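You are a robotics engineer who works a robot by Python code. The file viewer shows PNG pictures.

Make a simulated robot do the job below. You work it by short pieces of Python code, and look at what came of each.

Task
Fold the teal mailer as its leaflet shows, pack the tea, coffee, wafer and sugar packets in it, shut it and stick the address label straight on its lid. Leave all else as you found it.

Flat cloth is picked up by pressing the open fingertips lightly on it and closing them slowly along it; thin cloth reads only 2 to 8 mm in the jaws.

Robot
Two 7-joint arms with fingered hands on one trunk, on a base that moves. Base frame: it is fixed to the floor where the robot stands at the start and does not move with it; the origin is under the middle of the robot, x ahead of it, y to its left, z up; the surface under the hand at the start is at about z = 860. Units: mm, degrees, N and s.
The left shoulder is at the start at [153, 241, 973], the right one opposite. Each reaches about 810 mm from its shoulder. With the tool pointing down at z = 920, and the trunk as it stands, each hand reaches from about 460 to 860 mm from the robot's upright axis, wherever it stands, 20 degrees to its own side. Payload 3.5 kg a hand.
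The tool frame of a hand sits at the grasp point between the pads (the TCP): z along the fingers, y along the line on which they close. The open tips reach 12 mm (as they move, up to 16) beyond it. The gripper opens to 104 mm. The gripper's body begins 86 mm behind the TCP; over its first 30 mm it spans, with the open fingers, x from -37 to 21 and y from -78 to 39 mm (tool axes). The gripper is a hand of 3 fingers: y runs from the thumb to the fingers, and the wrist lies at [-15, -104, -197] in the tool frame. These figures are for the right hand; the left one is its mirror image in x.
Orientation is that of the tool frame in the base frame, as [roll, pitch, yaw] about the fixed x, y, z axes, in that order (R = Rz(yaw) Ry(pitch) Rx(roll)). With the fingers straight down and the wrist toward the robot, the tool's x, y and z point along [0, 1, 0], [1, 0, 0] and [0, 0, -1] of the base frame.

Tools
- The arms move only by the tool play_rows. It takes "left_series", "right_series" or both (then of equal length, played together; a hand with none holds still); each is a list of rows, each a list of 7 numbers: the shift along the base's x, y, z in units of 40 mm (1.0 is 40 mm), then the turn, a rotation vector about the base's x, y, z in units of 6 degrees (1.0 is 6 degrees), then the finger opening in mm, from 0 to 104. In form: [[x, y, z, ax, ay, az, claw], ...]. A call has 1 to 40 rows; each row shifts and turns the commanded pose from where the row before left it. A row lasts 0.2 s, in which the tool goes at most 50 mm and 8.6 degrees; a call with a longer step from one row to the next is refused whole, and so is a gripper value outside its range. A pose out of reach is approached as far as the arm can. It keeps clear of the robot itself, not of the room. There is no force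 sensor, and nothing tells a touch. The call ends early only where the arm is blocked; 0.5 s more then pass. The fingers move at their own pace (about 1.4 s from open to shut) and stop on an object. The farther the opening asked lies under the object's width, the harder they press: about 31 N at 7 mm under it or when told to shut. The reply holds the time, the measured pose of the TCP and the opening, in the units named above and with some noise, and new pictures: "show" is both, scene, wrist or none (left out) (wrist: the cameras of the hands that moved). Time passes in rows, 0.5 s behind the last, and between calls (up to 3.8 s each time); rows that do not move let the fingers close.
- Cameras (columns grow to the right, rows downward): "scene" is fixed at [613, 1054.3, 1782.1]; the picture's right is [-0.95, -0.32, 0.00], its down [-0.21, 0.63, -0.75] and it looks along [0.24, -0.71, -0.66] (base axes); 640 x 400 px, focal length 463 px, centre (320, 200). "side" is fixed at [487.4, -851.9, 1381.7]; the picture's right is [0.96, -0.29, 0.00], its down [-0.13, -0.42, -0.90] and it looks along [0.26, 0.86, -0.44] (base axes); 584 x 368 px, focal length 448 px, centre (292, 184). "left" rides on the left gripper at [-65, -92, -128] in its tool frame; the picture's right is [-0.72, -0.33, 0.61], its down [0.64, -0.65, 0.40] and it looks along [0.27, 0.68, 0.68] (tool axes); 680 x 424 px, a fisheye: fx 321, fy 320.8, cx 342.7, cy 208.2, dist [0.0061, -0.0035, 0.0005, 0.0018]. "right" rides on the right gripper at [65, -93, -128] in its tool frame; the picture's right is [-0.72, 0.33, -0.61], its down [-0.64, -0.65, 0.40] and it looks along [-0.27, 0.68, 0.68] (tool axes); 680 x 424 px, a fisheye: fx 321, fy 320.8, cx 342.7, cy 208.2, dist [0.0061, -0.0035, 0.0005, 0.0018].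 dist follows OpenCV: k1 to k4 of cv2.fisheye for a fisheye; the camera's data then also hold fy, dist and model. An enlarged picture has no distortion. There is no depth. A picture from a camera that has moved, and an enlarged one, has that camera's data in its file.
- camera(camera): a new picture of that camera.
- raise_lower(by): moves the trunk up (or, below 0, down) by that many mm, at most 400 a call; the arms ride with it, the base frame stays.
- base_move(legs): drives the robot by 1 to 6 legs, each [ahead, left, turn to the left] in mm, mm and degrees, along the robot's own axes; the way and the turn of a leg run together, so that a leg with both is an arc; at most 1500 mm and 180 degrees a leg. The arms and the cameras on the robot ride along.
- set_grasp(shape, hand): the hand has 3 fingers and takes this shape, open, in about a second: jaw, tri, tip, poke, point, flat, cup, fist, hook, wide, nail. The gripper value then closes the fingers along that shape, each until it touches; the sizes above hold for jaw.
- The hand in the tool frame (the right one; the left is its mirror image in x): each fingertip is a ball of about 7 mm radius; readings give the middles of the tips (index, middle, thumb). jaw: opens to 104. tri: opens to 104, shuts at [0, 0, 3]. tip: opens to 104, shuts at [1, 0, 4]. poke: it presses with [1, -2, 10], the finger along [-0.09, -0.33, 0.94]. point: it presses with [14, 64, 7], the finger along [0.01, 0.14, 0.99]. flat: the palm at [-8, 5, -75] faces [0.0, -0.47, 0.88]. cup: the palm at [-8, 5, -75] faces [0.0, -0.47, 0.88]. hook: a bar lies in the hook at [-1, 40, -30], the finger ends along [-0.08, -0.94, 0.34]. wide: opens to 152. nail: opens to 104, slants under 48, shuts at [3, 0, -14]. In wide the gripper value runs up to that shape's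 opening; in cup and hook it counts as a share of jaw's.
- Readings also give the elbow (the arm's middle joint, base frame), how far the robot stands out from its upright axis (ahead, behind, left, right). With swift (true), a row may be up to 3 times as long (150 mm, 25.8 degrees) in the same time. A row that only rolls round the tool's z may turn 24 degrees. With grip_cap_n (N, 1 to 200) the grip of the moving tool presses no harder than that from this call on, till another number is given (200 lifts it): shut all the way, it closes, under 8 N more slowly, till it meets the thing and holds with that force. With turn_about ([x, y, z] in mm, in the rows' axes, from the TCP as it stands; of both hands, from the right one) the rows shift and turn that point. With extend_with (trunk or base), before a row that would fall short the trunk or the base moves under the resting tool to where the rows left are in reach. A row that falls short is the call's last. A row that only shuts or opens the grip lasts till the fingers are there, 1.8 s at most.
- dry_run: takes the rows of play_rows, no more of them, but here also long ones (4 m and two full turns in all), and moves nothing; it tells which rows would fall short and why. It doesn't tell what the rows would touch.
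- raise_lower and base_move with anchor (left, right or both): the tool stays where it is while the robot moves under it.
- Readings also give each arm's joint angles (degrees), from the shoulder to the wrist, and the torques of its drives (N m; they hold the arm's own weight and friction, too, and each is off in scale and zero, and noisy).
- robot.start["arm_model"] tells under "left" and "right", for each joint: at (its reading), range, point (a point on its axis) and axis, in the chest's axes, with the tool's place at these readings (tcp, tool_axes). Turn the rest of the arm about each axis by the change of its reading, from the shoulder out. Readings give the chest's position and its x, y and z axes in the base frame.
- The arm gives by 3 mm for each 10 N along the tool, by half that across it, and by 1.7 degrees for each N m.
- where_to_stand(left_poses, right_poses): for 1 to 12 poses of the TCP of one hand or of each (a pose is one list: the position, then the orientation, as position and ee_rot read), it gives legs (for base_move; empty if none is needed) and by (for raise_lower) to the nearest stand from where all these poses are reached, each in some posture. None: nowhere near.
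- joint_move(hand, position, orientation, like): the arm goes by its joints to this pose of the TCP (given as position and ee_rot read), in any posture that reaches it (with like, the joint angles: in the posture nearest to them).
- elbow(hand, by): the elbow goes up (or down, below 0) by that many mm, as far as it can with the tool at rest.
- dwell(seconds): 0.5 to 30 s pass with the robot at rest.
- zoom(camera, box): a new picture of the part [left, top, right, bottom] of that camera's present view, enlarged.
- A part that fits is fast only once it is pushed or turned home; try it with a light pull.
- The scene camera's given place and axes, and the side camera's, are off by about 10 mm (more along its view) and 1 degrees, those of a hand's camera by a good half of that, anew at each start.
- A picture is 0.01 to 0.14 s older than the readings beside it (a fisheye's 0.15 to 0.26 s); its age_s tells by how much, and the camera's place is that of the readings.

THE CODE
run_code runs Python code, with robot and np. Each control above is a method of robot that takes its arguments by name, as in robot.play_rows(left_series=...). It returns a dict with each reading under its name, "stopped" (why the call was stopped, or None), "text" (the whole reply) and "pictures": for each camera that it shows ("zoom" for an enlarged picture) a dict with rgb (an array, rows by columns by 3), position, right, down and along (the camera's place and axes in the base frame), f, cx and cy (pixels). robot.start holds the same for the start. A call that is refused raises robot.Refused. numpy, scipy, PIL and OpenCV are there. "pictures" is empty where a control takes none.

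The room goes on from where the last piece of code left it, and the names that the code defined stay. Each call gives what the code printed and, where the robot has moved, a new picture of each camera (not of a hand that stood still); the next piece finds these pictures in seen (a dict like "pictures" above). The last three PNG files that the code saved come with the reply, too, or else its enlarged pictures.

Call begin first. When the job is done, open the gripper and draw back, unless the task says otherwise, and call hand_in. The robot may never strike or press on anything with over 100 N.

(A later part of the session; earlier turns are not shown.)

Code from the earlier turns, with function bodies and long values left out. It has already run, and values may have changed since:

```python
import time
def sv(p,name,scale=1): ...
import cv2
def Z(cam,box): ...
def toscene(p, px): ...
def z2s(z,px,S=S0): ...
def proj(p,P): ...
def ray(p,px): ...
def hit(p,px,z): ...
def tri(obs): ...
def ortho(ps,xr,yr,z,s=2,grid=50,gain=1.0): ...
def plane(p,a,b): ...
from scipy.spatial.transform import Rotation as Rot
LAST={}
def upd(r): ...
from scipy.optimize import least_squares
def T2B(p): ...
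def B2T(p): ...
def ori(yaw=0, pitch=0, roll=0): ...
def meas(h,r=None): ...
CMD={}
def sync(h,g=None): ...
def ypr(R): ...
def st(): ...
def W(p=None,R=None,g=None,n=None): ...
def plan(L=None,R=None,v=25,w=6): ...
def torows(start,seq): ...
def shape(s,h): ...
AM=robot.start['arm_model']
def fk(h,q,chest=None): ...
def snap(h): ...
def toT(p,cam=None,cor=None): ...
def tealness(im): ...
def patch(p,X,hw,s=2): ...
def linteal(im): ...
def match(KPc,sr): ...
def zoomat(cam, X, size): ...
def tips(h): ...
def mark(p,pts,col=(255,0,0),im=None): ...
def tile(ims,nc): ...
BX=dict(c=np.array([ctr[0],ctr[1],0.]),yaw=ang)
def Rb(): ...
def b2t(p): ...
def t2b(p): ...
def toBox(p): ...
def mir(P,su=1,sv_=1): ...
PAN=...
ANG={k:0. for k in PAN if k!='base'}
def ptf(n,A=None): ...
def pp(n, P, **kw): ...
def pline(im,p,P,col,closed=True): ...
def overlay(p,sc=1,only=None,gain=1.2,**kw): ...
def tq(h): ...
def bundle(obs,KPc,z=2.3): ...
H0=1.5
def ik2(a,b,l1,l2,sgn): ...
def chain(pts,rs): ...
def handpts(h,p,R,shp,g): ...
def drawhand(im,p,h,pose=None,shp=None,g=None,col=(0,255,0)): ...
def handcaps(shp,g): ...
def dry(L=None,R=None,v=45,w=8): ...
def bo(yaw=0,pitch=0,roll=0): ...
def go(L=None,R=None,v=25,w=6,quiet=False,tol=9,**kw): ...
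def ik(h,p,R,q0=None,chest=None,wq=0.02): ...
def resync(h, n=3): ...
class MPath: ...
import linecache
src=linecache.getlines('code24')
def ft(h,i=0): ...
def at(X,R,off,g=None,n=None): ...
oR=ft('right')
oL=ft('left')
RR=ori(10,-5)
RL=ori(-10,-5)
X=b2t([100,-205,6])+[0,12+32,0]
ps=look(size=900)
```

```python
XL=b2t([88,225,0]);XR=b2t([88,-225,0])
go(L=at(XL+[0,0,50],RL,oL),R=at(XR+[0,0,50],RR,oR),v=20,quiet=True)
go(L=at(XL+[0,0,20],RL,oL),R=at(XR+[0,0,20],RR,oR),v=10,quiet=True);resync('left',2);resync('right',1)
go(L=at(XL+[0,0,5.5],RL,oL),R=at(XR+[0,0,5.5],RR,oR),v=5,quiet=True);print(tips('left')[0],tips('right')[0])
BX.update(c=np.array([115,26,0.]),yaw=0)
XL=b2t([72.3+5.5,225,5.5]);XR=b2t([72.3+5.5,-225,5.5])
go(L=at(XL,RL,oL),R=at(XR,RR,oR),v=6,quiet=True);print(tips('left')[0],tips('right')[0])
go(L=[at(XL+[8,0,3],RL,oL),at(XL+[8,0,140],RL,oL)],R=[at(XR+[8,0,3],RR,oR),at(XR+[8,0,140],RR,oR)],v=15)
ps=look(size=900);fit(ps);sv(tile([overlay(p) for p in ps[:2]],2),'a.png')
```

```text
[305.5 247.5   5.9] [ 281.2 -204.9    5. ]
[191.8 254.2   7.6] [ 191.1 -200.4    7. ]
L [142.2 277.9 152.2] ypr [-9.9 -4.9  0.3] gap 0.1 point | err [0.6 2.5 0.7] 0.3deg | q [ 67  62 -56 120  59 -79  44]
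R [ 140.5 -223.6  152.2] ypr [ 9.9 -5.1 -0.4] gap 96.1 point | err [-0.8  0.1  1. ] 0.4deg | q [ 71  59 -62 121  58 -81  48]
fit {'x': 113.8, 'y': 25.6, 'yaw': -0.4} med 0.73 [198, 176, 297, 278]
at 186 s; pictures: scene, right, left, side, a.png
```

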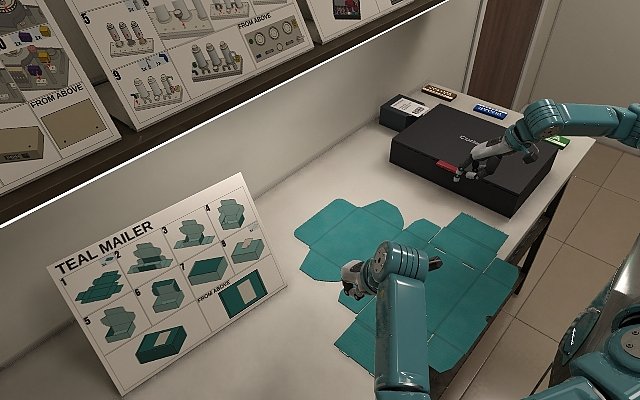

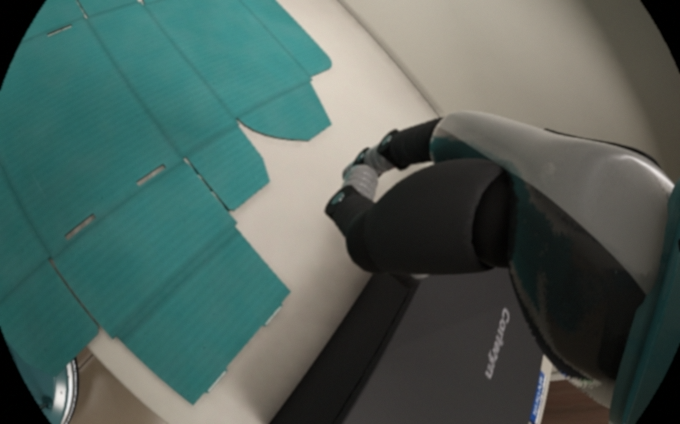

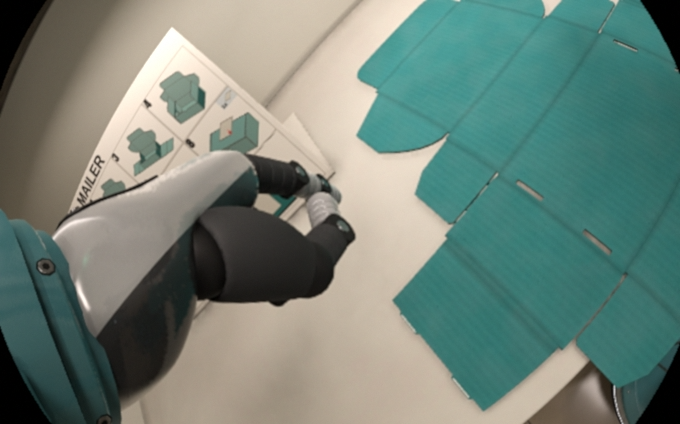

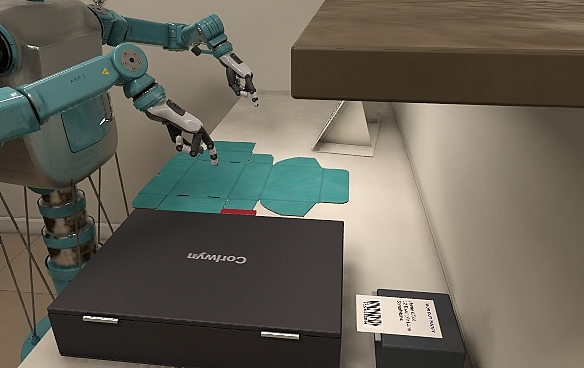

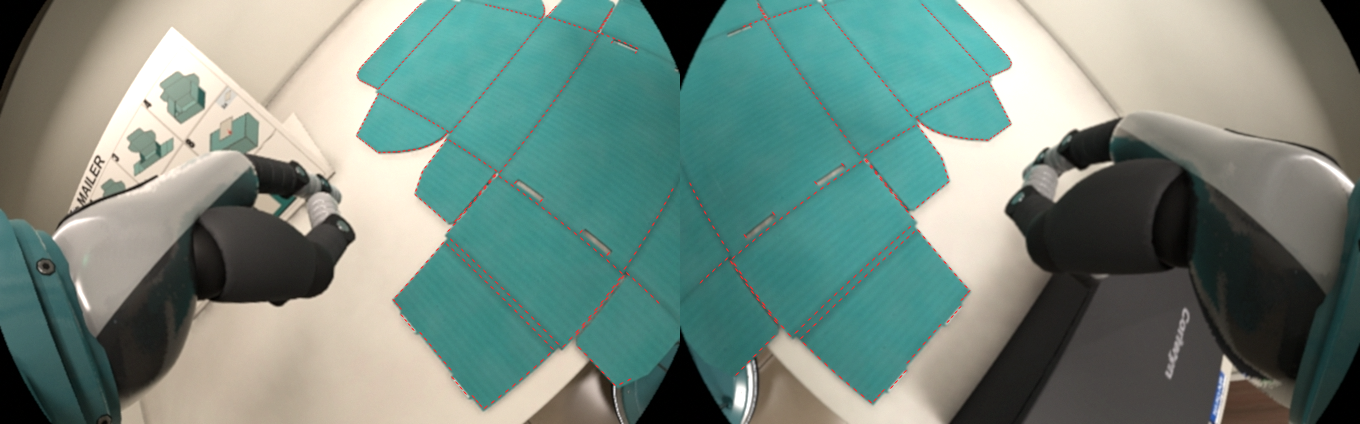

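```python
r=upd(robot.base_move(legs=[[-60,0,0]]));print(r['stopped'],r['robot x, y, heading'])
sync('left');sync('right')
shape('jaw','left');shape('jaw','right')
def polydist(n,X,A=None):
    kw=A or {};O=pp(n,[0,0,0],**kw);U=pp(n,[1,0,0],**kw)-O;V=pp(n,[0,1,0],**kw)-O;Y=X-O;Q=np.c_[Y@U,Y@V];w=Y@np.cross(U,V)
    P=PATHS[n].P;d=np.full(len(X),1e9)
    for a,b in zip(P,np.roll(P,-1,0)):
        t=np.clip((Q-a)@(b-a)/((b-a)@(b-a)),0,1);d=np.minimum(d,np.linalg.norm(Q-a-t[:,None]*(b-a),axis=1))
    d[PATHS[n].contains_points(Q)]=0
    return np.hypot(d,w)-1.5
OBST={'table':(np.array([0,-900,-35.]),np.array([680,900,0.])),'case':(np.array([40,-620,0.]),np.array([480,-315,95.])),'knob':(np.array([225,-320,70.]),np.array([320,-298,95.])),
 'leaflet':(np.array([360,255,0.]),np.array([620,760,290.])),'shelf':(np.array([455,-900,455.]),np.array([700,900,900.]))}
def boxdist(b,X): return np.linalg.norm(np.maximum(np.maximum(b[0]-X,X-b[1]),0),axis=1)
CAPN={}
def capname(shp,i):
    return ['I1','I2','I3','M1','M2','M3','T1','T2','T3','pa','pa','pa','pa','wr','cam','fore'][i]
QS={}
def clear(poses,A=None,thr=12,lab='',arm=True):
    # poses: {hand:(p,R,shape,g)}
    out=[];B={}
    for h,(p,R,shp,g) in poses.items():
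        X,r,idx=handpts(h,p,R,shp,g)
        if arm:
            q,e=ik(h,p,R,QS.get(h));QS[h]=q;J=fk(h,q)[2];X=np.vstack([X,np.linspace(J[3],J[5],16),np.linspace(J[5],J[6],4)]);r=np.r_[r,np.full(16,45),np.full(4,42)];idx=np.r_[idx,np.full(20,15)]
            lo,hi=np.array(AM[h]['range']).T;mg=np.minimum(q-lo,hi-q)
            if e>1 or mg.min()<6 or q[3]<25: out.append(f'{h[0].upper()} IK e={e:.0f} q={q.round().astype(int).tolist()}')
        B[h]=(X,r,idx)
        for n in list(PAN)+list(OBST):
            d=(polydist(n,X,A) if n in PAN else boxdist(OBST[n],X))-r
            l=[f'{capname(shp,i)}={d[idx==i].min():.0f}' for i in np.unique(idx[d<thr])]
            if l: out.append(f'{h[0].upper()}-{n}:'+','.join(l))
    if len(B)==2:
        (X,r,i),(Y,s,j)=B.values();D=np.linalg.norm(X[:,None]-Y[None],axis=2)-r[:,None]-s[None];a,b=np.unravel_index(D.argmin(),D.shape)
        if D.min()<40: out.append(f'hands {capname(0,i[a])}/{capname(0,j[b])}={D.min():.0f}')
    print(lab,' | '.join(out))
def thumb(g,h='right'):
    G=[0,40,70,104,152];return np.array([0,np.interp(g,G,[-7.5,-28,-42.6,-59.5,-83]),np.interp(g,G,[2,3,2.4,2,-15])])
def fingers(g,h='right'):
    G=[0,40,70,104,152];return np.array([-2.5 if h=='right' else 2.5,np.interp(g,G,[7,27,41.6,59,83]),np.interp(g,G,[4,4,4,3.5,-13])])
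HOLD=W(b2t([30,40,5]),bo(-80),104)
def fw(th,r=66,v=-65,off=-9):
    R=bo(10,np.interp(th,[0,30,90,140],[40,35,5,-15]));g=np.interp(th,[0,60,120],[45,55,70])
    return at(pp('f',[-76-r,v,off],f=th),R,thumb(g),g)
QS={}
for th in(-8,0,15,30,60,90,120,135):
    w=fw(th,r=np.interp(th,[0,30],[72,66]));clear({'right':(w['p'],w['R'],'jaw',w['g']),'left':(HOLD['p']+[0,0,8],HOLD['R'],'jaw',104)},dict(f=max(th,0)),lab=str(th),thr=8)
```

```text
None [122.1, 464.4, -23.0]
-8 R-f:T2=3,T3=5 | L-base:I3=-1,M3=-1,T3=1 | L-table:I3=2,M3=2,T3=3
0 R-f:T2=0,T3=-2 | L-base:I3=-1,M3=-1,T3=1 | L-table:I3=2,M3=2,T3=3
15 R-f:T2=-1,T3=-2 | L-base:I3=-1,M3=-1,T3=1 | L-table:I3=2,M3=2,T3=3
30 R-f:T2=-0,T3=0 | L-base:I3=-1,M3=-1,T3=1 | L-table:I3=2,M3=2,T3=3
60 R-f:T2=3,T3=0 | L-base:I3=-1,M3=-1,T3=1 | L-table:I3=2,M3=2,T3=3
90 R-f:T2=5,T3=0 | L-base:I3=-1,M3=-1,T3=1 | L-table:I3=2,M3=2,T3=3 | hands I2/I1=28
120 R-f:T3=0 | L-base:I3=-1,M3=-1,T3=1 | L-table:I3=2,M3=2,T3=3 | hands I2/I1=5
135 R-f:T3=0 | L-base:I3=-1,M3=-1,T3=1 | L-table:I3=2,M3=2,T3=3 | hands I2/M1=5
at 190 s; pictures: scene, right, left, side
```

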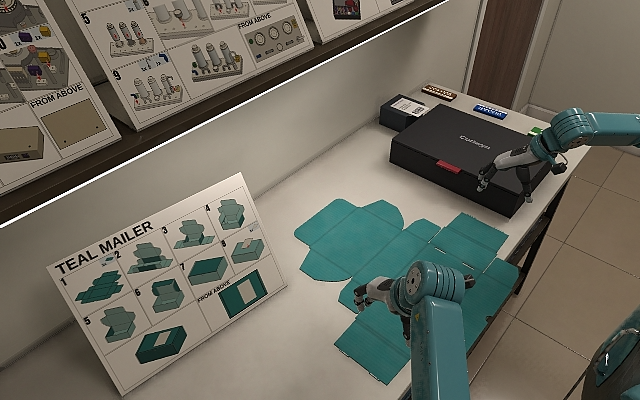

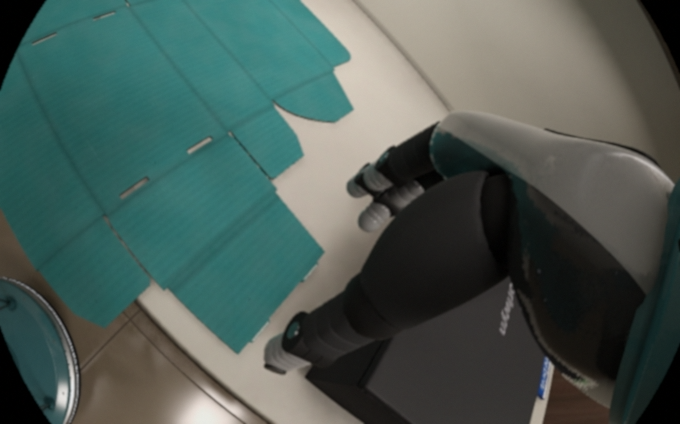

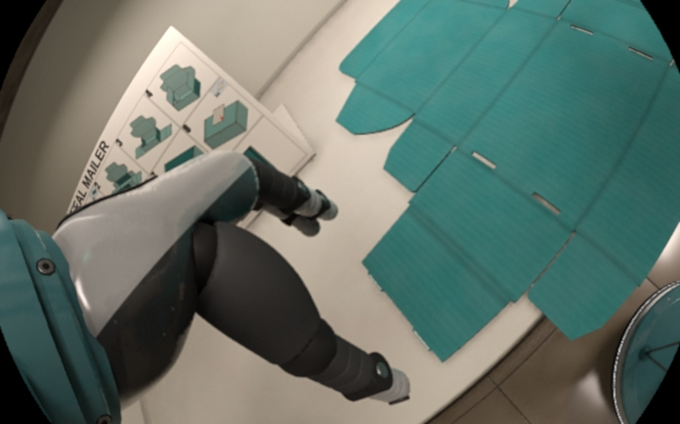

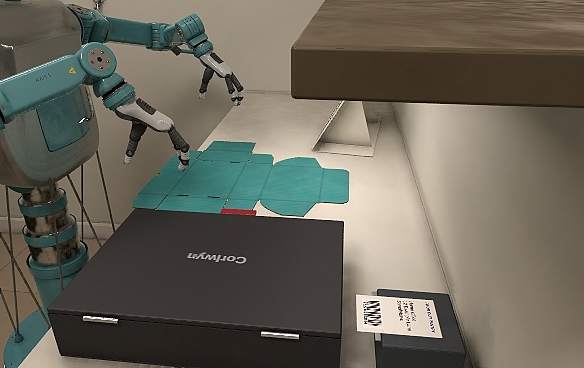

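```python
HOLD=W(b2t([30,45,4.5]),bo(-80),104)
def fw(th,r=None,v=-65,off=-9):
    r=np.interp(th,[0,30],[71,66]) if r is None else r
    R=bo(0,np.interp(th,[0,30,90,140],[42,35,5,-10]));g=45
    return at(pp('f',[-76-r,v,off],f=th),R,thumb(g),g)
w0=fw(-10,r=95)
go(L=W(HOLD['p']+[0,0,60],HOLD['R'],104),R=W(w0['p']+[0,0,80],w0['R'],45),v=25,quiet=True)
go(L=W(HOLD['p']+[0,0,20]),R=w0,v=20,quiet=True);resync('left',2);resync('right',2)
go(L=HOLD,R=fw(-10),v=6,quiet=True);print(tq('left'),tq('right'))
for th in(0,10,20,30,45):
    go(R=fw(th),v=5,quiet=True);print(th,t2b(tips('right')[2]),t2b(pp('f',[-76-np.interp(th,[0,30],[71,66]),-65,-9],f=th)),tq('right'))
ANG['f']=45
ps=look(size=600);fit(ps,['f','efl','efr']);sv(tile([overlay(p) for p in ps],2),'a.png')
```

```text
NOTE ['right hand out of reach, approached as far as the arm can: row 6 (row 6: joint 4 at its end (1 is at the shoulder); short by 4.0 mm and 1.0 degrees)']
STOPPED: None ['left', 'right']
L [115.1 173.4 108.5] ypr [-45.2  -2.7  -0.8] gap 97.2 jaw | err [-29.1 103.   44. ] 35.3deg | q [ 66  46 -61 105  68 -67   8]
R [  26.9 -133.7  118.2] ypr [ 5.2 17.7 -1.1] gap 73.5 jaw | err [ 60.9 -95.5  39.5] 24.9deg | q [ 56  49 -73 144   8 -91  76]
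Traceback (most recent call last):
  File "code29", line 8, in <module>
    go(L=W(HOLD['p']+[0,0,60],HOLD['R'],104),R=W(w0['p']+[0,0,80],w0['R'],45),v=25,quiet=True)
    ~~^^^^^^^^^^^^^^^^^^^^^^^^^^^^^^^^^^^^^^^^^^^^^^^^^^^^^^^^^^^^^^^^^^^^^^^^^^^^^^^^^^^^^^^^
  File "code18", line 17, in go
    raise RuntimeError('stopped')
RuntimeError: stopped
at 194 s; pictures: scene, right, left, side
```

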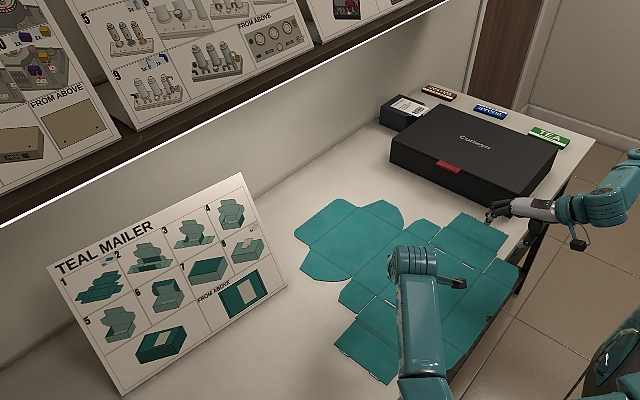

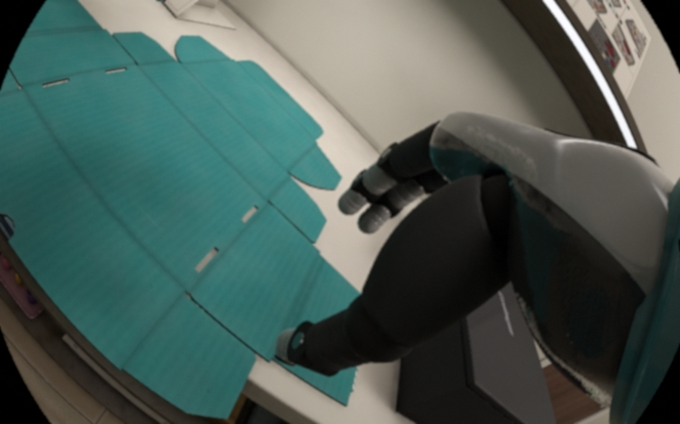

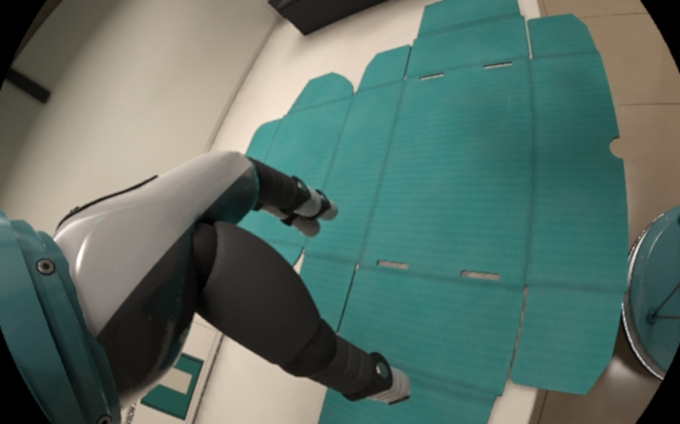

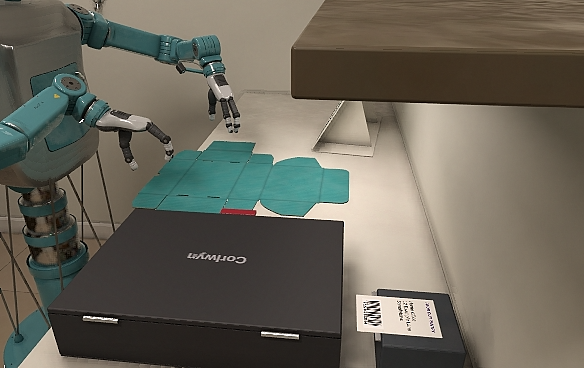

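```python
_go=go
def go(L=None,R=None,v=25,w=6,quiet=False,tol=9,dr=True,**kw):
    if dr:
        seq=plan(L,R,v,w);N=len(next(iter(seq.values())));idx=np.unique(np.linspace(0,N-1,min(N,40)).round().astype(int)) if N>40 else range(N)
        t=robot.dry_run(**{h+'_series':torows(CMD[h],[s[i] for i in idx]) for h,s in seq.items()})['text']
        global DRY;DRY=t
        if 'short by' in t or 'out of reach' in t or 'would fall short' in t and 'no row' not in t.lower():
            print('DRY:',t[:700]);raise RuntimeError('dry run failed')
    return _go(L,R,v,w,quiet,tol,**kw)
r=upd(robot.raise_lower(by=60,anchor='both'));print(r['stopped'],B2T(r['chest position']));sync('left');sync('right')
w0=fw(-10,r=95)
go(L=W(HOLD['p']+[0,0,60],HOLD['R'],104),R=W(w0['p']+[0,0,40],w0['R'],45),v=25,quiet=False);print(DRY)
```

```text
None [-371.    14.8  429. ]
L [144.   71.4  65.1] ypr [-80.3   0.4  -0.2] gap 97.2 jaw | err [-0.2  1.   0.6] 0.5deg | q [ 63  19 -66  63  86 -61 -50]
R [-33.2 -38.   39.7] ypr [-0.9 41.9  0.1] gap 44.3 jaw | err [0.8 0.3 1. ] 0.5deg | q [ 29  24 -97 111 -56 -94  96]
every row is in reach
left fingertips at the last pose, as now bent (base frame): [[616.0, 250.0, 923.0], [632.0, 245.0, 922.0], [649.0, 362.0, 924.0]]
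right fingertips at the last pose, as now bent (base frame): [[464.0, 266.0, 924.0], [456.0, 250.0, 924.0], [400.0, 287.0, 865.0]]
at 199 s; pictures: scene, right, left, side
```

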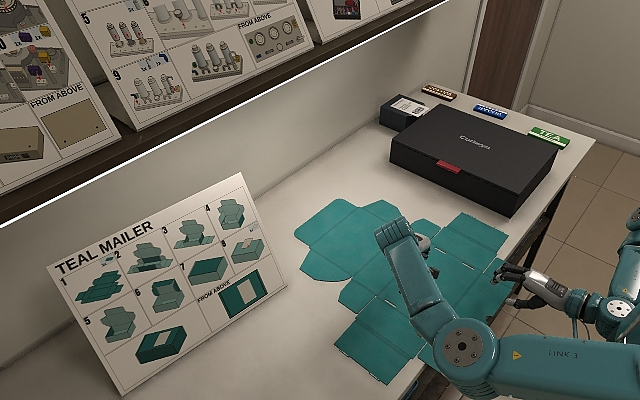

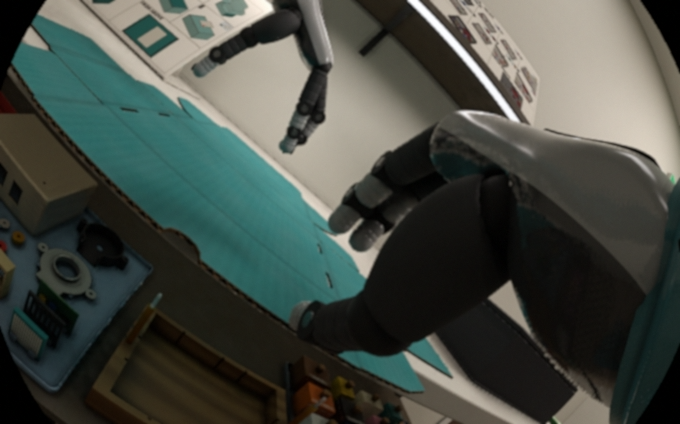

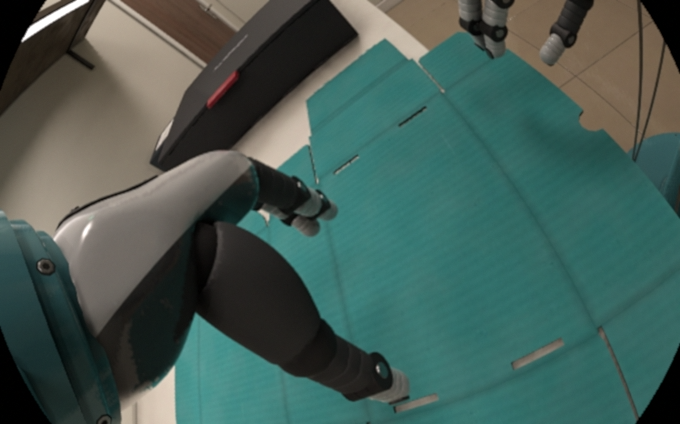

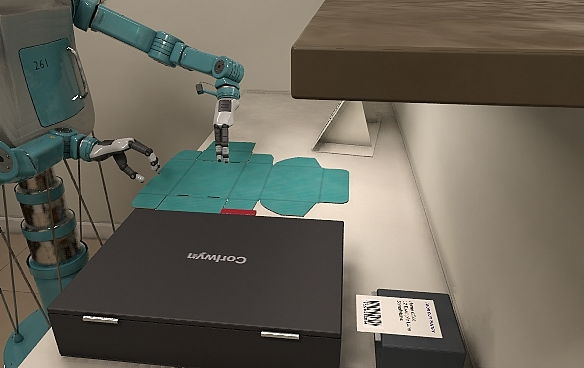

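```python
def go(L=None,R=None,v=25,w=6,quiet=False,tol=9,dr=True,**kw):
    if dr:
        seq=plan(L,R,v,w);N=len(next(iter(seq.values())));idx=np.unique(np.linspace(0,N-1,40).round().astype(int)) if N>40 else range(N)
        t=robot.dry_run(**{h+'_series':torows(CMD[h],[s[i] for i in idx]) for h,s in seq.items()})['text']
        if not t.startswith('every row is in reach'): print('DRY:',t[:900]);raise RuntimeError('dry run failed')
    return _go(L,R,v,w,quiet,tol,**kw)
w0=fw(-7,r=95)
go(L=W(HOLD['p']+[0,0,20]),R=w0,v=15,quiet=True);resync('left',2);resync('right',2)
go(L=HOLD,R=fw(-8),v=6,quiet=True,tol=12);print(tq('left'),tq('right'))
for th in(0,10,20,30,45):
    go(R=fw(th),v=5,quiet=True);print(th,t2b(tips('right')[2]),t2b(pp('f',[-76-np.interp(th,[0,30],[71,66]),-65,-9],f=th)),tq('right'))
ANG['f']=45
ps=look(size=600);fit(ps,['f','efl','efr']);sv(tile([overlay(p) for p in ps],2),'a.png')
```

```text
[ 7.8 -1.1  0.8  0.7 -0.7  0.4 -0.1] [ 5.5 -0.5  2.8  5.8 -0.5 -0.2  0.1]
0 [-147.9  -63.5   -8.2] [-147.   -65.    -7.5] [ 5.  -0.7  2.8  5.7 -0.6 -0.2  0.1]
10 [-147.2  -65.1    2.2] [-145.8  -65.     4.7] [ 6.7 -0.2  3.5  6.4 -0.9 -0.3  0.1]
20 [-144.1  -65.3   14.9] [-142.7  -65.    16.2] [ 7.3 -0.5  4.3  6.2 -1.  -0.1  0.2]
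30 [-140.6  -66.2   23.7] [-137.7  -65.    26.7] [ 8.1  0.1  4.6  6.8 -1.  -0.1  0.1]
45 [-130.7  -65.7   40. ] [-129.   -65.    41.8] [ 9.  -0.5  4.9  6.3 -1.1  0.4  0.2]
fit {'x': 116.2, 'y': 24.0, 'yaw': 0.2, 'f': 41.9, 'efl': 1.9, 'efr': 1.2} med 0.71 [96, 194, 232, 259]
at 215 s; pictures: scene, right, left, side, a.png
```

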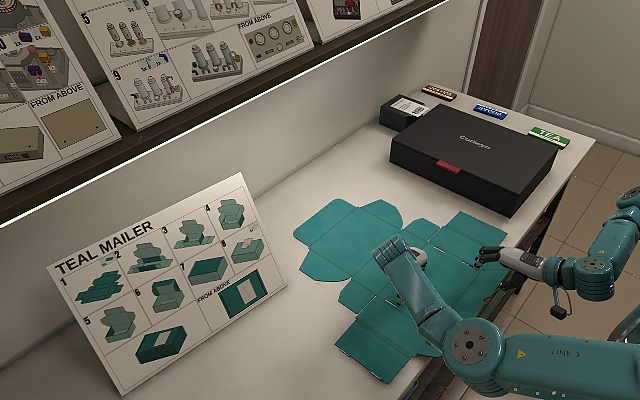

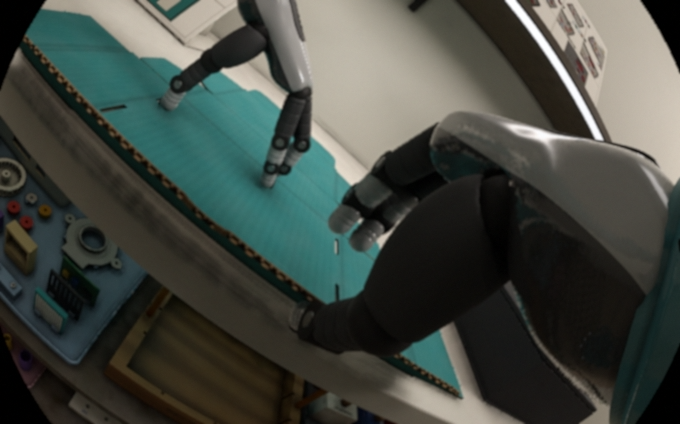

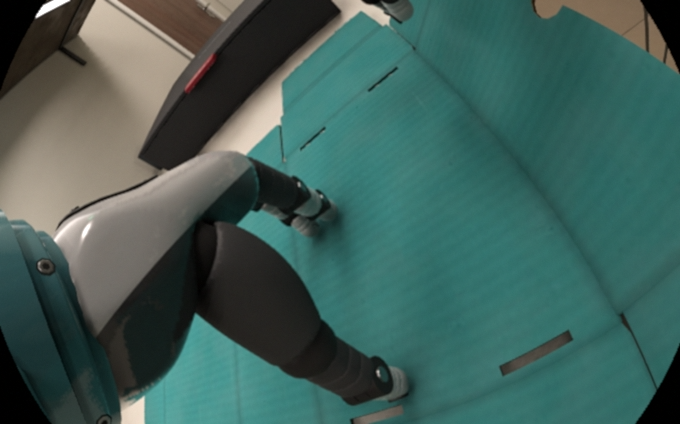

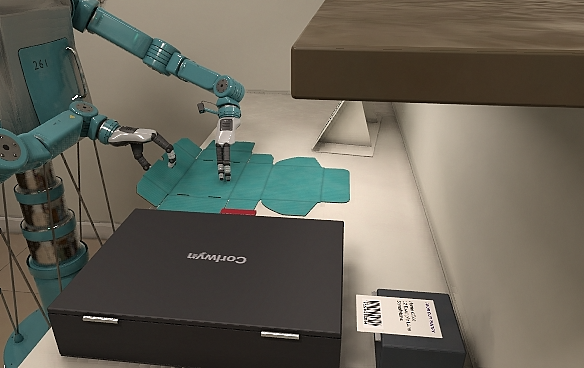

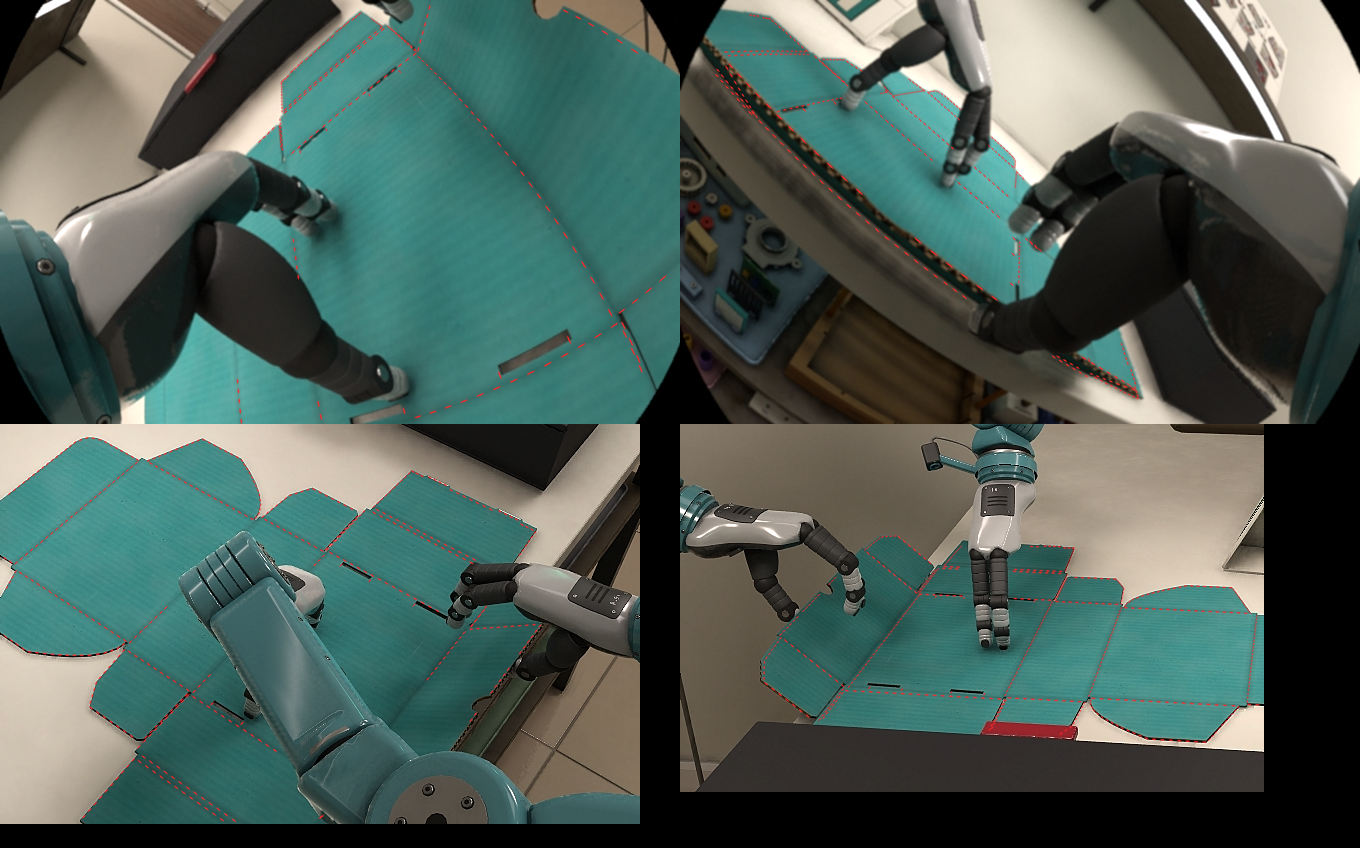

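```python
go(L=W(HOLD['p']+[0,0,-2.5]),quiet=True,tol=14);print(tq('left'))
def sidefit(keys,size=520,X=None,**kw):
    ps=look(X=X,size=size);fit(ps,keys,**kw);return ps
for th in(60,75,90):
    go(R=fw(th),v=5,quiet=True);print(th,t2b(tips('right')[2]),t2b(pp('f',[-76-66,-65,-9],f=th)),tq('right'))
ANG['f']=88;ps=sidefit(['f']);a=overlay(ps[3])
go(R=[fw(75),fw(60),fw(45),fw(35)],v=6,quiet=True);print(tq('right'))
ANG['f']=60;ps=sidefit(['f'],radii=(25,14,8,4,3));b=overlay(ps[3])
sv(tile([a,b],2),'a.png')
```

```text
[ 4.9  1.6 -0.7 -0.5 -1.3 -1.  -0.3]
60 [-119.8  -63.    53.2] [-116.8  -65.    54.2] [ 9.5  0.8  5.6  5.4 -1.  -0.1  0.1]
75 [-102.8  -62.7   63. ] [-101.8  -65.    62.9] [10.6  0.7  5.6  5.6 -0.9  0.3  0.1]
90 [-87.5 -62.4  69.1] [-85.  -65.   67.5] [11.1 -0.2  5.9  4.2 -0.8  0.4  0.1]
fit {'x': 115.9, 'y': 24.3, 'yaw': 0.4, 'f': 88.2} med 0.67 [115, 157, 161, 226]
[ 5.7 -0.2  3.1  5.8 -0.5 -0.1  0.1]
fit {'x': 116.3, 'y': 23.6, 'yaw': 0.5, 'f': 59.7} med 0.60 [116, 140, 188, 255]
at 228 s; pictures: scene, right, side, a.png
```

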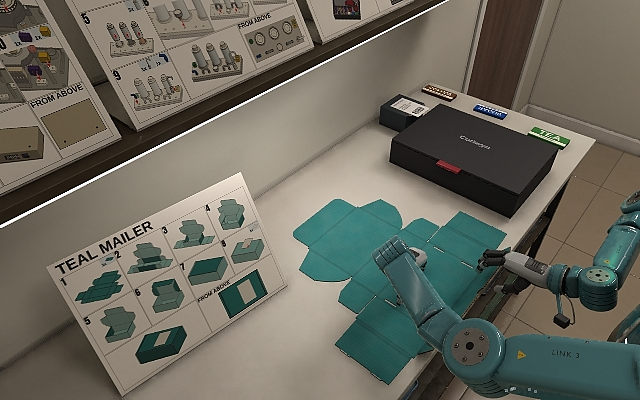

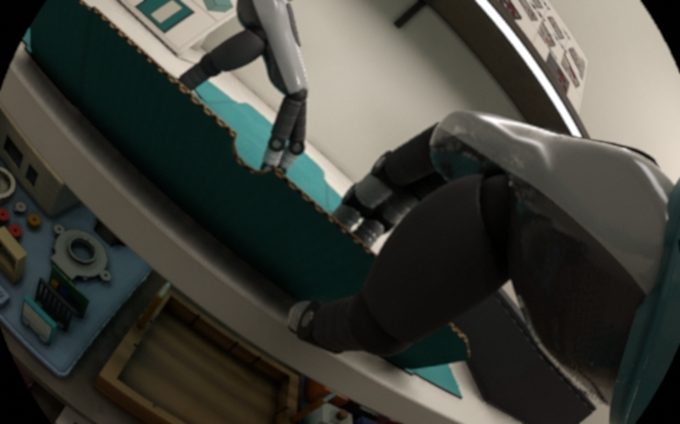

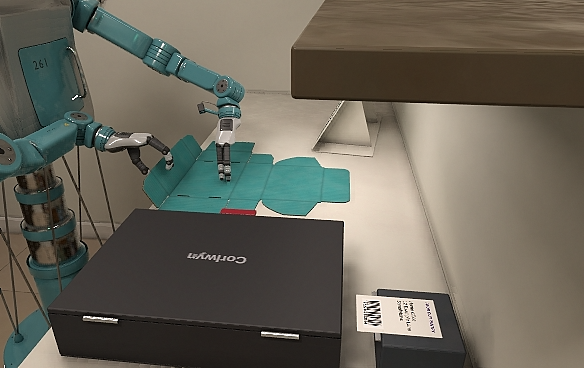

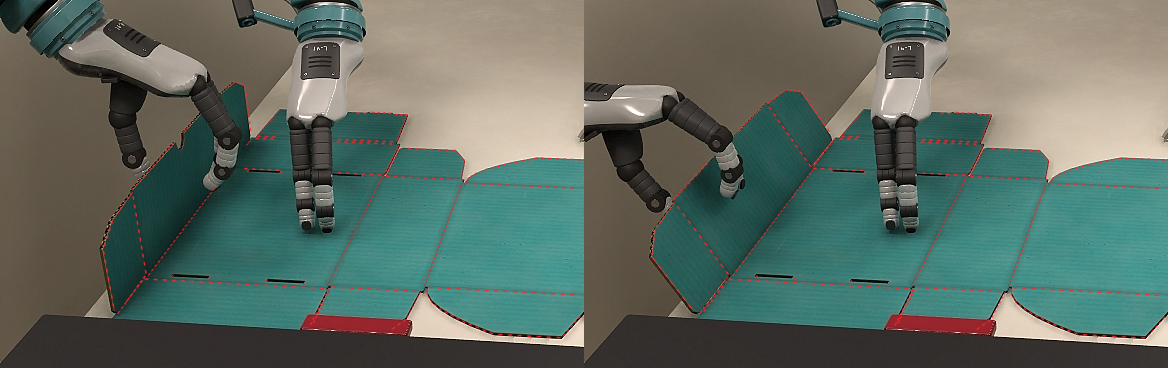

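```python
go(R=[fw(t) for t in(50,65,80,95,105,112,120)],v=6,quiet=True);print(tq('right'))
ANG['f']=118;ps=sidefit(['f']);a=overlay(ps[3])
go(R=[fw(t) for t in(105,90,75,65)],v=6,quiet=True)
ANG['f']=88;ps=sidefit(['f'],radii=(20,14,8,4,3));b=overlay(ps[3])
upd(robot.dwell(seconds=15));ps=sidefit(['f'],radii=(8,4,3))
sv(tile([a,b],2),'a.png')
```

```text
[11.7  0.7  5.6  4.5 -0.7  0.5  0.1]
fit {'x': 115.2, 'y': 25.5, 'yaw': 0.3, 'f': 119.6} med 0.81 [122, 130, 148, 214]
fit {'x': 116.0, 'y': 24.3, 'yaw': 0.4, 'f': 86.2} med 0.60 [105, 173, 192, 243]
fit {'x': 116.0, 'y': 24.2, 'yaw': 0.4, 'f': 86.1} med 0.61 [104, 176, 192, 249]
at 257 s; pictures: scene, right, side, a.png
```

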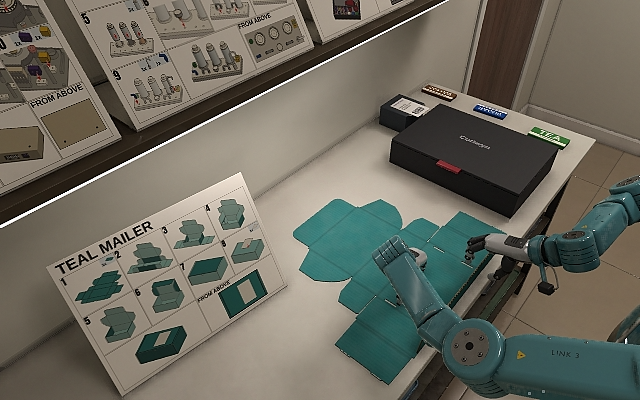

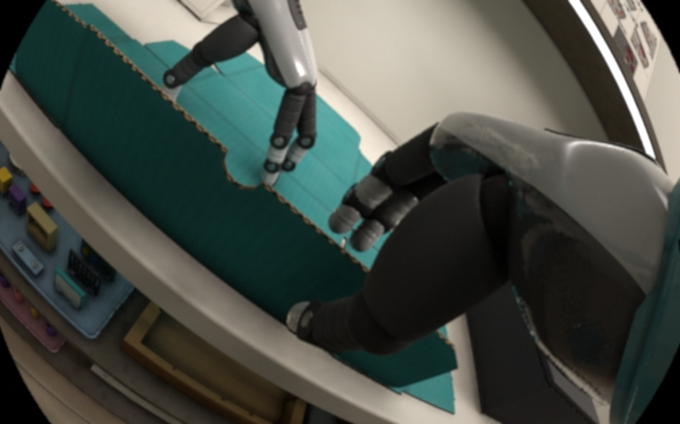

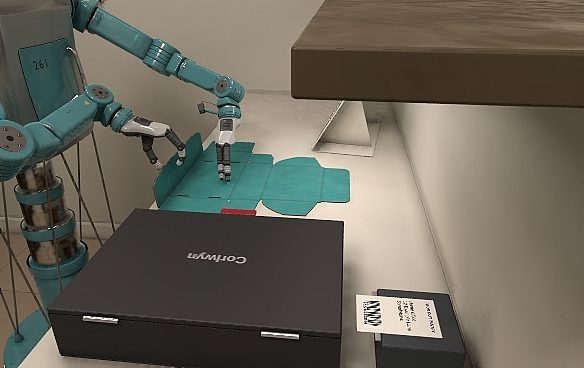

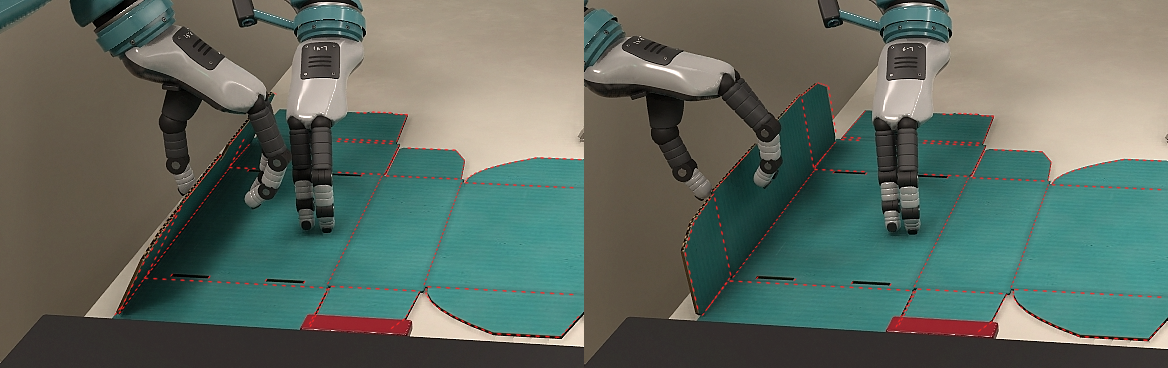

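```python
go(R=[fw(t) for t in(80,95,105,112,120,124.5)],v=6,quiet=True)
ANG['f']=123;ps=sidefit(['f'])
go(R=[fw(t) for t in(105,90,78)],v=6,quiet=True)
go(R=W(CMD['right'][0]+[10,-20,70],ori(10,0)),v=12,quiet=True)
go(R=W([110,-150,170],ori(20,0)),v=20)
ANG['f']=89;ps=sidefit(['f','efl','efr'],radii=(8,4,3));sv(tile([overlay(p) for p in ps[1::2]],2),'a.png')
```

```text
fit {'x': 116.0, 'y': 24.2, 'yaw': 0.3, 'f': 123.3} med 0.68 [119, 116, 141, 207]
L [148.6  68.3  11. ] ypr [-80.7   1.5   0.9] gap 93.1 jaw | err [ 4.4 -2.1  9. ] 1.8deg | q [ 59  14 -64  52  87 -57 -61]
R [ 109.4 -150.2  169.4] ypr [19.6  0.2  0. ] gap 44.8 jaw | err [-0.6 -0.2 -0.6] 0.4deg | q [ 59  44 -58 112  46 -75  38]
fit {'x': 116.4, 'y': 24.2, 'yaw': 0.4, 'f': 93.5, 'efl': 0.3, 'efr': -1.1} med 0.61 [132, 235, 220, 233]
at 273 s; pictures: scene, right, side, a.png
```

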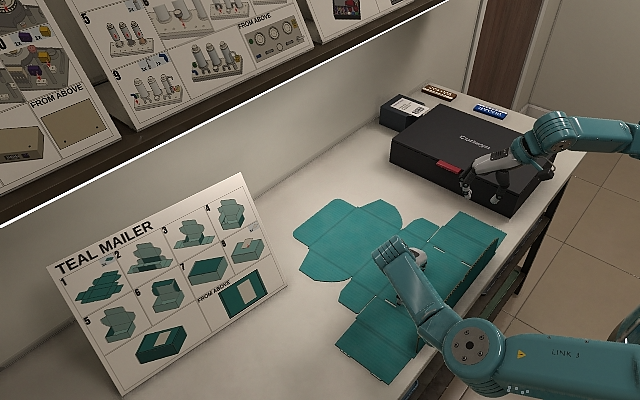

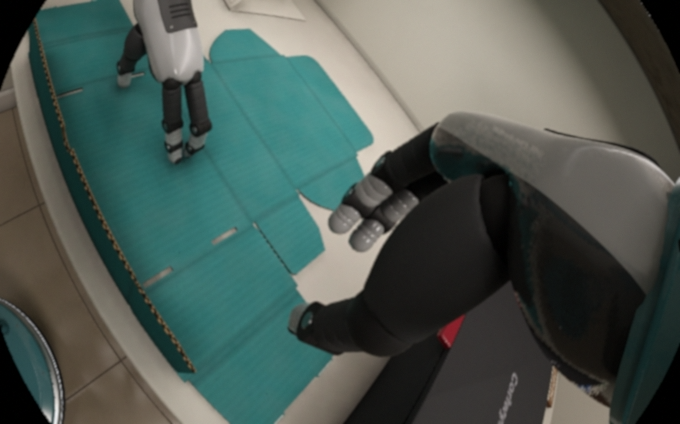

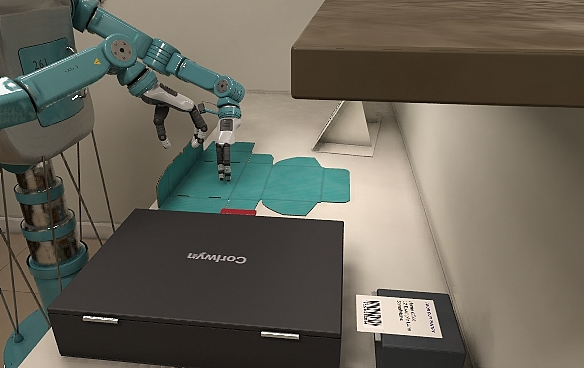

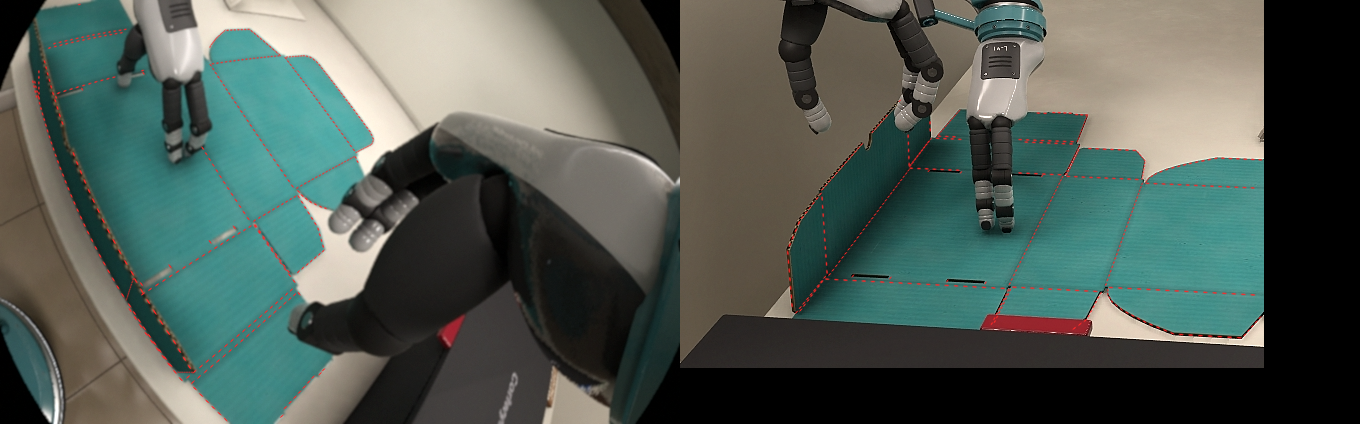

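```python
def fwb(th,r=62,v=-65,off=9.5,g=70):
    R=bo(0,np.interp(th,[30,90,140],[35,5,-10]))
    return at(pp('f',[-76-r,v,off],f=th),R,fingers(g),g)
w=fwb(108)
go(R=[W(w['p']+[0,0,60],w['R'],70),w],v=18,quiet=True)
for tgt in(70,62):
    go(R=[fwb(t) for t in(95,85,75,tgt)],v=6,quiet=True);ANG['f']=tgt;sidefit(['f'],pose=False,radii=(10,6,3))
    go(R=[fwb(t) for t in(85,95,106)],v=6,quiet=True);ANG['f']=91;ps=sidefit(['f'],pose=False,radii=(10,6,3))
    if ANG['f']<90.5: break
```

```text
fit {'f': 72.2} med 0.52 [133, 140, 183, 254]
fit {'f': 81.9} med 0.55 [121, 135, 191, 253]
at 285 s; pictures: scene, right, side, 324_zoom.png, 329_zoom.png, 330_zoom.png
```

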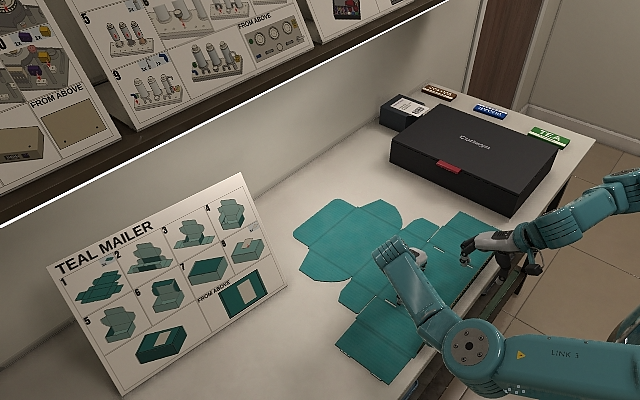

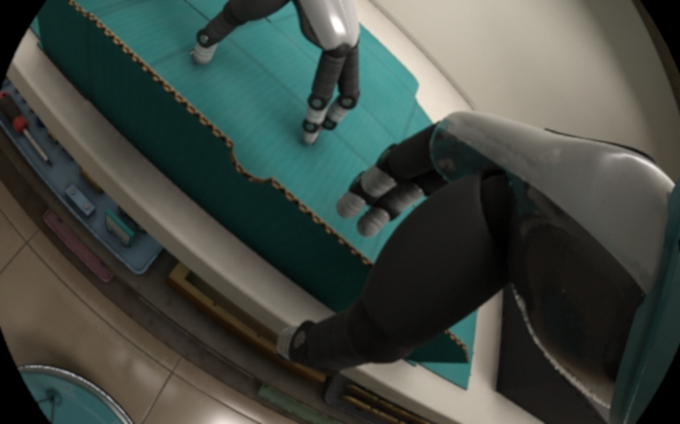

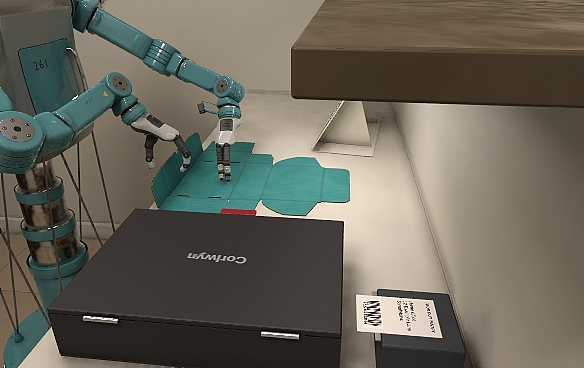

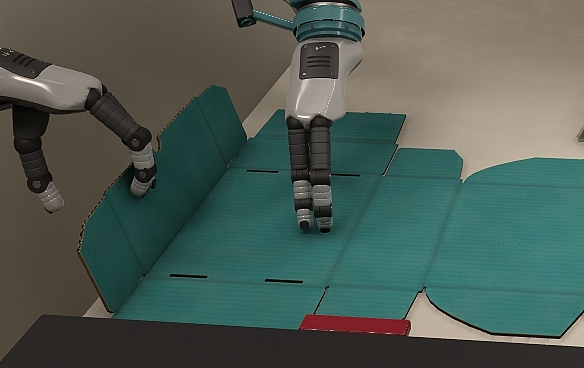

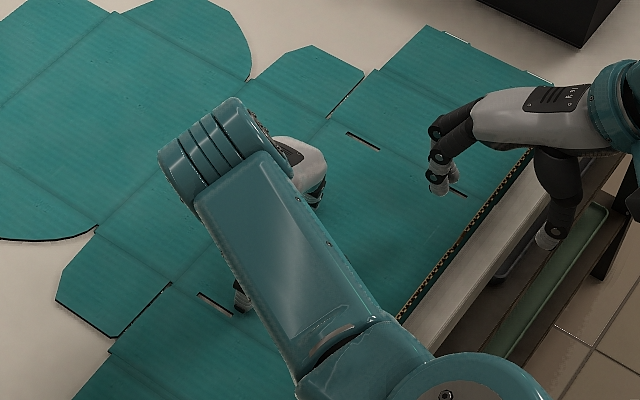

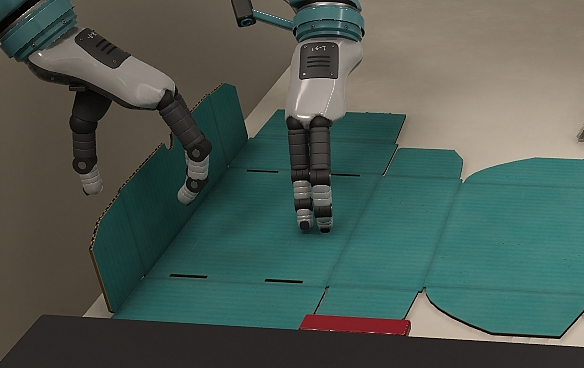

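```python
go(R=W(CMD['right'][0]+[0,0,80]),L=W(CMD['left'][0]+[0,0,30]),v=15,quiet=True,tol=14)
go(R=W([30,-120,170],ori(15,0),70),L=W([100,120,170],ori(-60)),v=25,quiet=True)
r=upd(robot.base_move(legs=[[75,0,0]]));print(r['stopped'],r['robot x, y, heading'],B2T(r['chest position']))
sync('left');sync('right')
ANG['tilt']=0.
def ptf(n,A=None):
    A=A or ANG;par,o,d,_=PAN[n]
    if par is None:
        t=np.radians(A['tilt']);R=np.array([[np.cos(t),0,np.sin(t)],[0,1,0],[-np.sin(t),0,np.cos(t)]]);o=np.array([76.,0,0])
        return R,o-R@o+[0,0,H0]
    R,t=ptf(par,A);o=np.array([*o,0.]);Ri=Rot.from_rotvec(np.cross([*d,0],[0,0,1.])*np.radians(A[n])).as_matrix()
    return R@Ri,R@(o-Ri@o)+t
HOLD=W(b2t([122,35,3.5]),bo(-90,0,0)*Rot.from_euler('y',0,degrees=True),104)
def inv(th,v=-60):
    R=bo(0,np.interp(th,[0,65],[15,-35]))
    return W(pp('f',[-76-58,v,0],f=ANG['f'],tilt=th),R,0)
QS={}
for th in(0,20,40,55,62,70):
    w=inv(th);clear({'right':(w['p'],w['R'],'jaw',3),'left':(HOLD['p']+[0,0,9],HOLD['R'],'jaw',104)},dict(tilt=th,b=th),lab=str(th),thr=15)
sv(np.zeros((8,8,3),np.uint8),'a.png')
```

```text
None [186.6, 434.6, -23.1] [-294.8   15.8  430.4]
0 R-f:I2=5,I3=-1,M2=5,M3=-1,T2=5,T3=-2 | L-b:I2=12,I3=-1,M2=12,M3=-1,T3=0 | L-l:M3=14 | L-ebl:T3=12 | L-table:I2=15,I3=2,M2=15,M3=2,T3=3
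20 R-f:I1=14,I2=5,I3=-1,M1=14,M2=5,M3=-1,T2=7,T3=-2 | L-b:I2=12,I3=-1,M2=12,M3=-1,T3=0 | L-l:M3=14 | L-ebl:T3=12 | L-table:I2=15,I3=2,M2=15,M3=2,T3=3
40 R IK e=0 q=[52, 15, -54, 109, 32, -111, 61] | R-f:I1=13,I2=4,I3=-1,M1=13,M2=4,M3=-1,T2=8,T3=-2 | L-b:I2=11,I3=-2,M2=11,M3=-2,T3=-0 | L-l:M3=14 | L-ebl:T3=12 | L-table:I2=15,I3=2,M2=15,M3=2,T3=3
55 R IK e=0 q=[60, 9, -49, 88, 42, -112, 52] | R-f:I1=12,I2=4,I3=-1,M1=12,M2=4,M3=-1,T2=9,T3=-2 | L-f:cam=13 | L-b:I2=12,I3=-1,M2=12,M3=-1,T3=0 | L-l:M3=14 | L-efl:cam=10 | L-ebl:T3=12 | L-table:I2=15,I3=2,M2=15,M3=2,T3=3
62 R IK e=0 q=[65, 5, -48, 75, 44, -111, 47] | R-f:I1=11,I2=4,I3=-0,M1=11,M2=4,M3=-0,T2=9,T3=-3 | L-f:cam=5 | L-b:I2=12,I3=-1,M2=12,M3=-1,T3=0 | L-l:M3=14 | L-efl:cam=1,fore=6 | L-ebl:T3=12 | L-table:I2=15,I3=2,M2=15,M3=2,T3=3
70 R-f:I1=10,I2=3,I3=-0,M1=10,M2=3,M3=-0,T2=10,T3=-3 | L-base:cam=12 | L-f:wr=4,cam=-2,fore=0 | L-b:I2=12,I3=-1,M2=12,M3=-1,T3=0 | L-l:M3=14 | L-efl:wr=4,cam=-8,fore=-3 | L-ebl:T3=12 | L-sl:cam=10 | L-table:I2=15,I3=2,M2=15,M3=2,T3=3
at 293 s; pictures: scene, right, left, side, a.png
```

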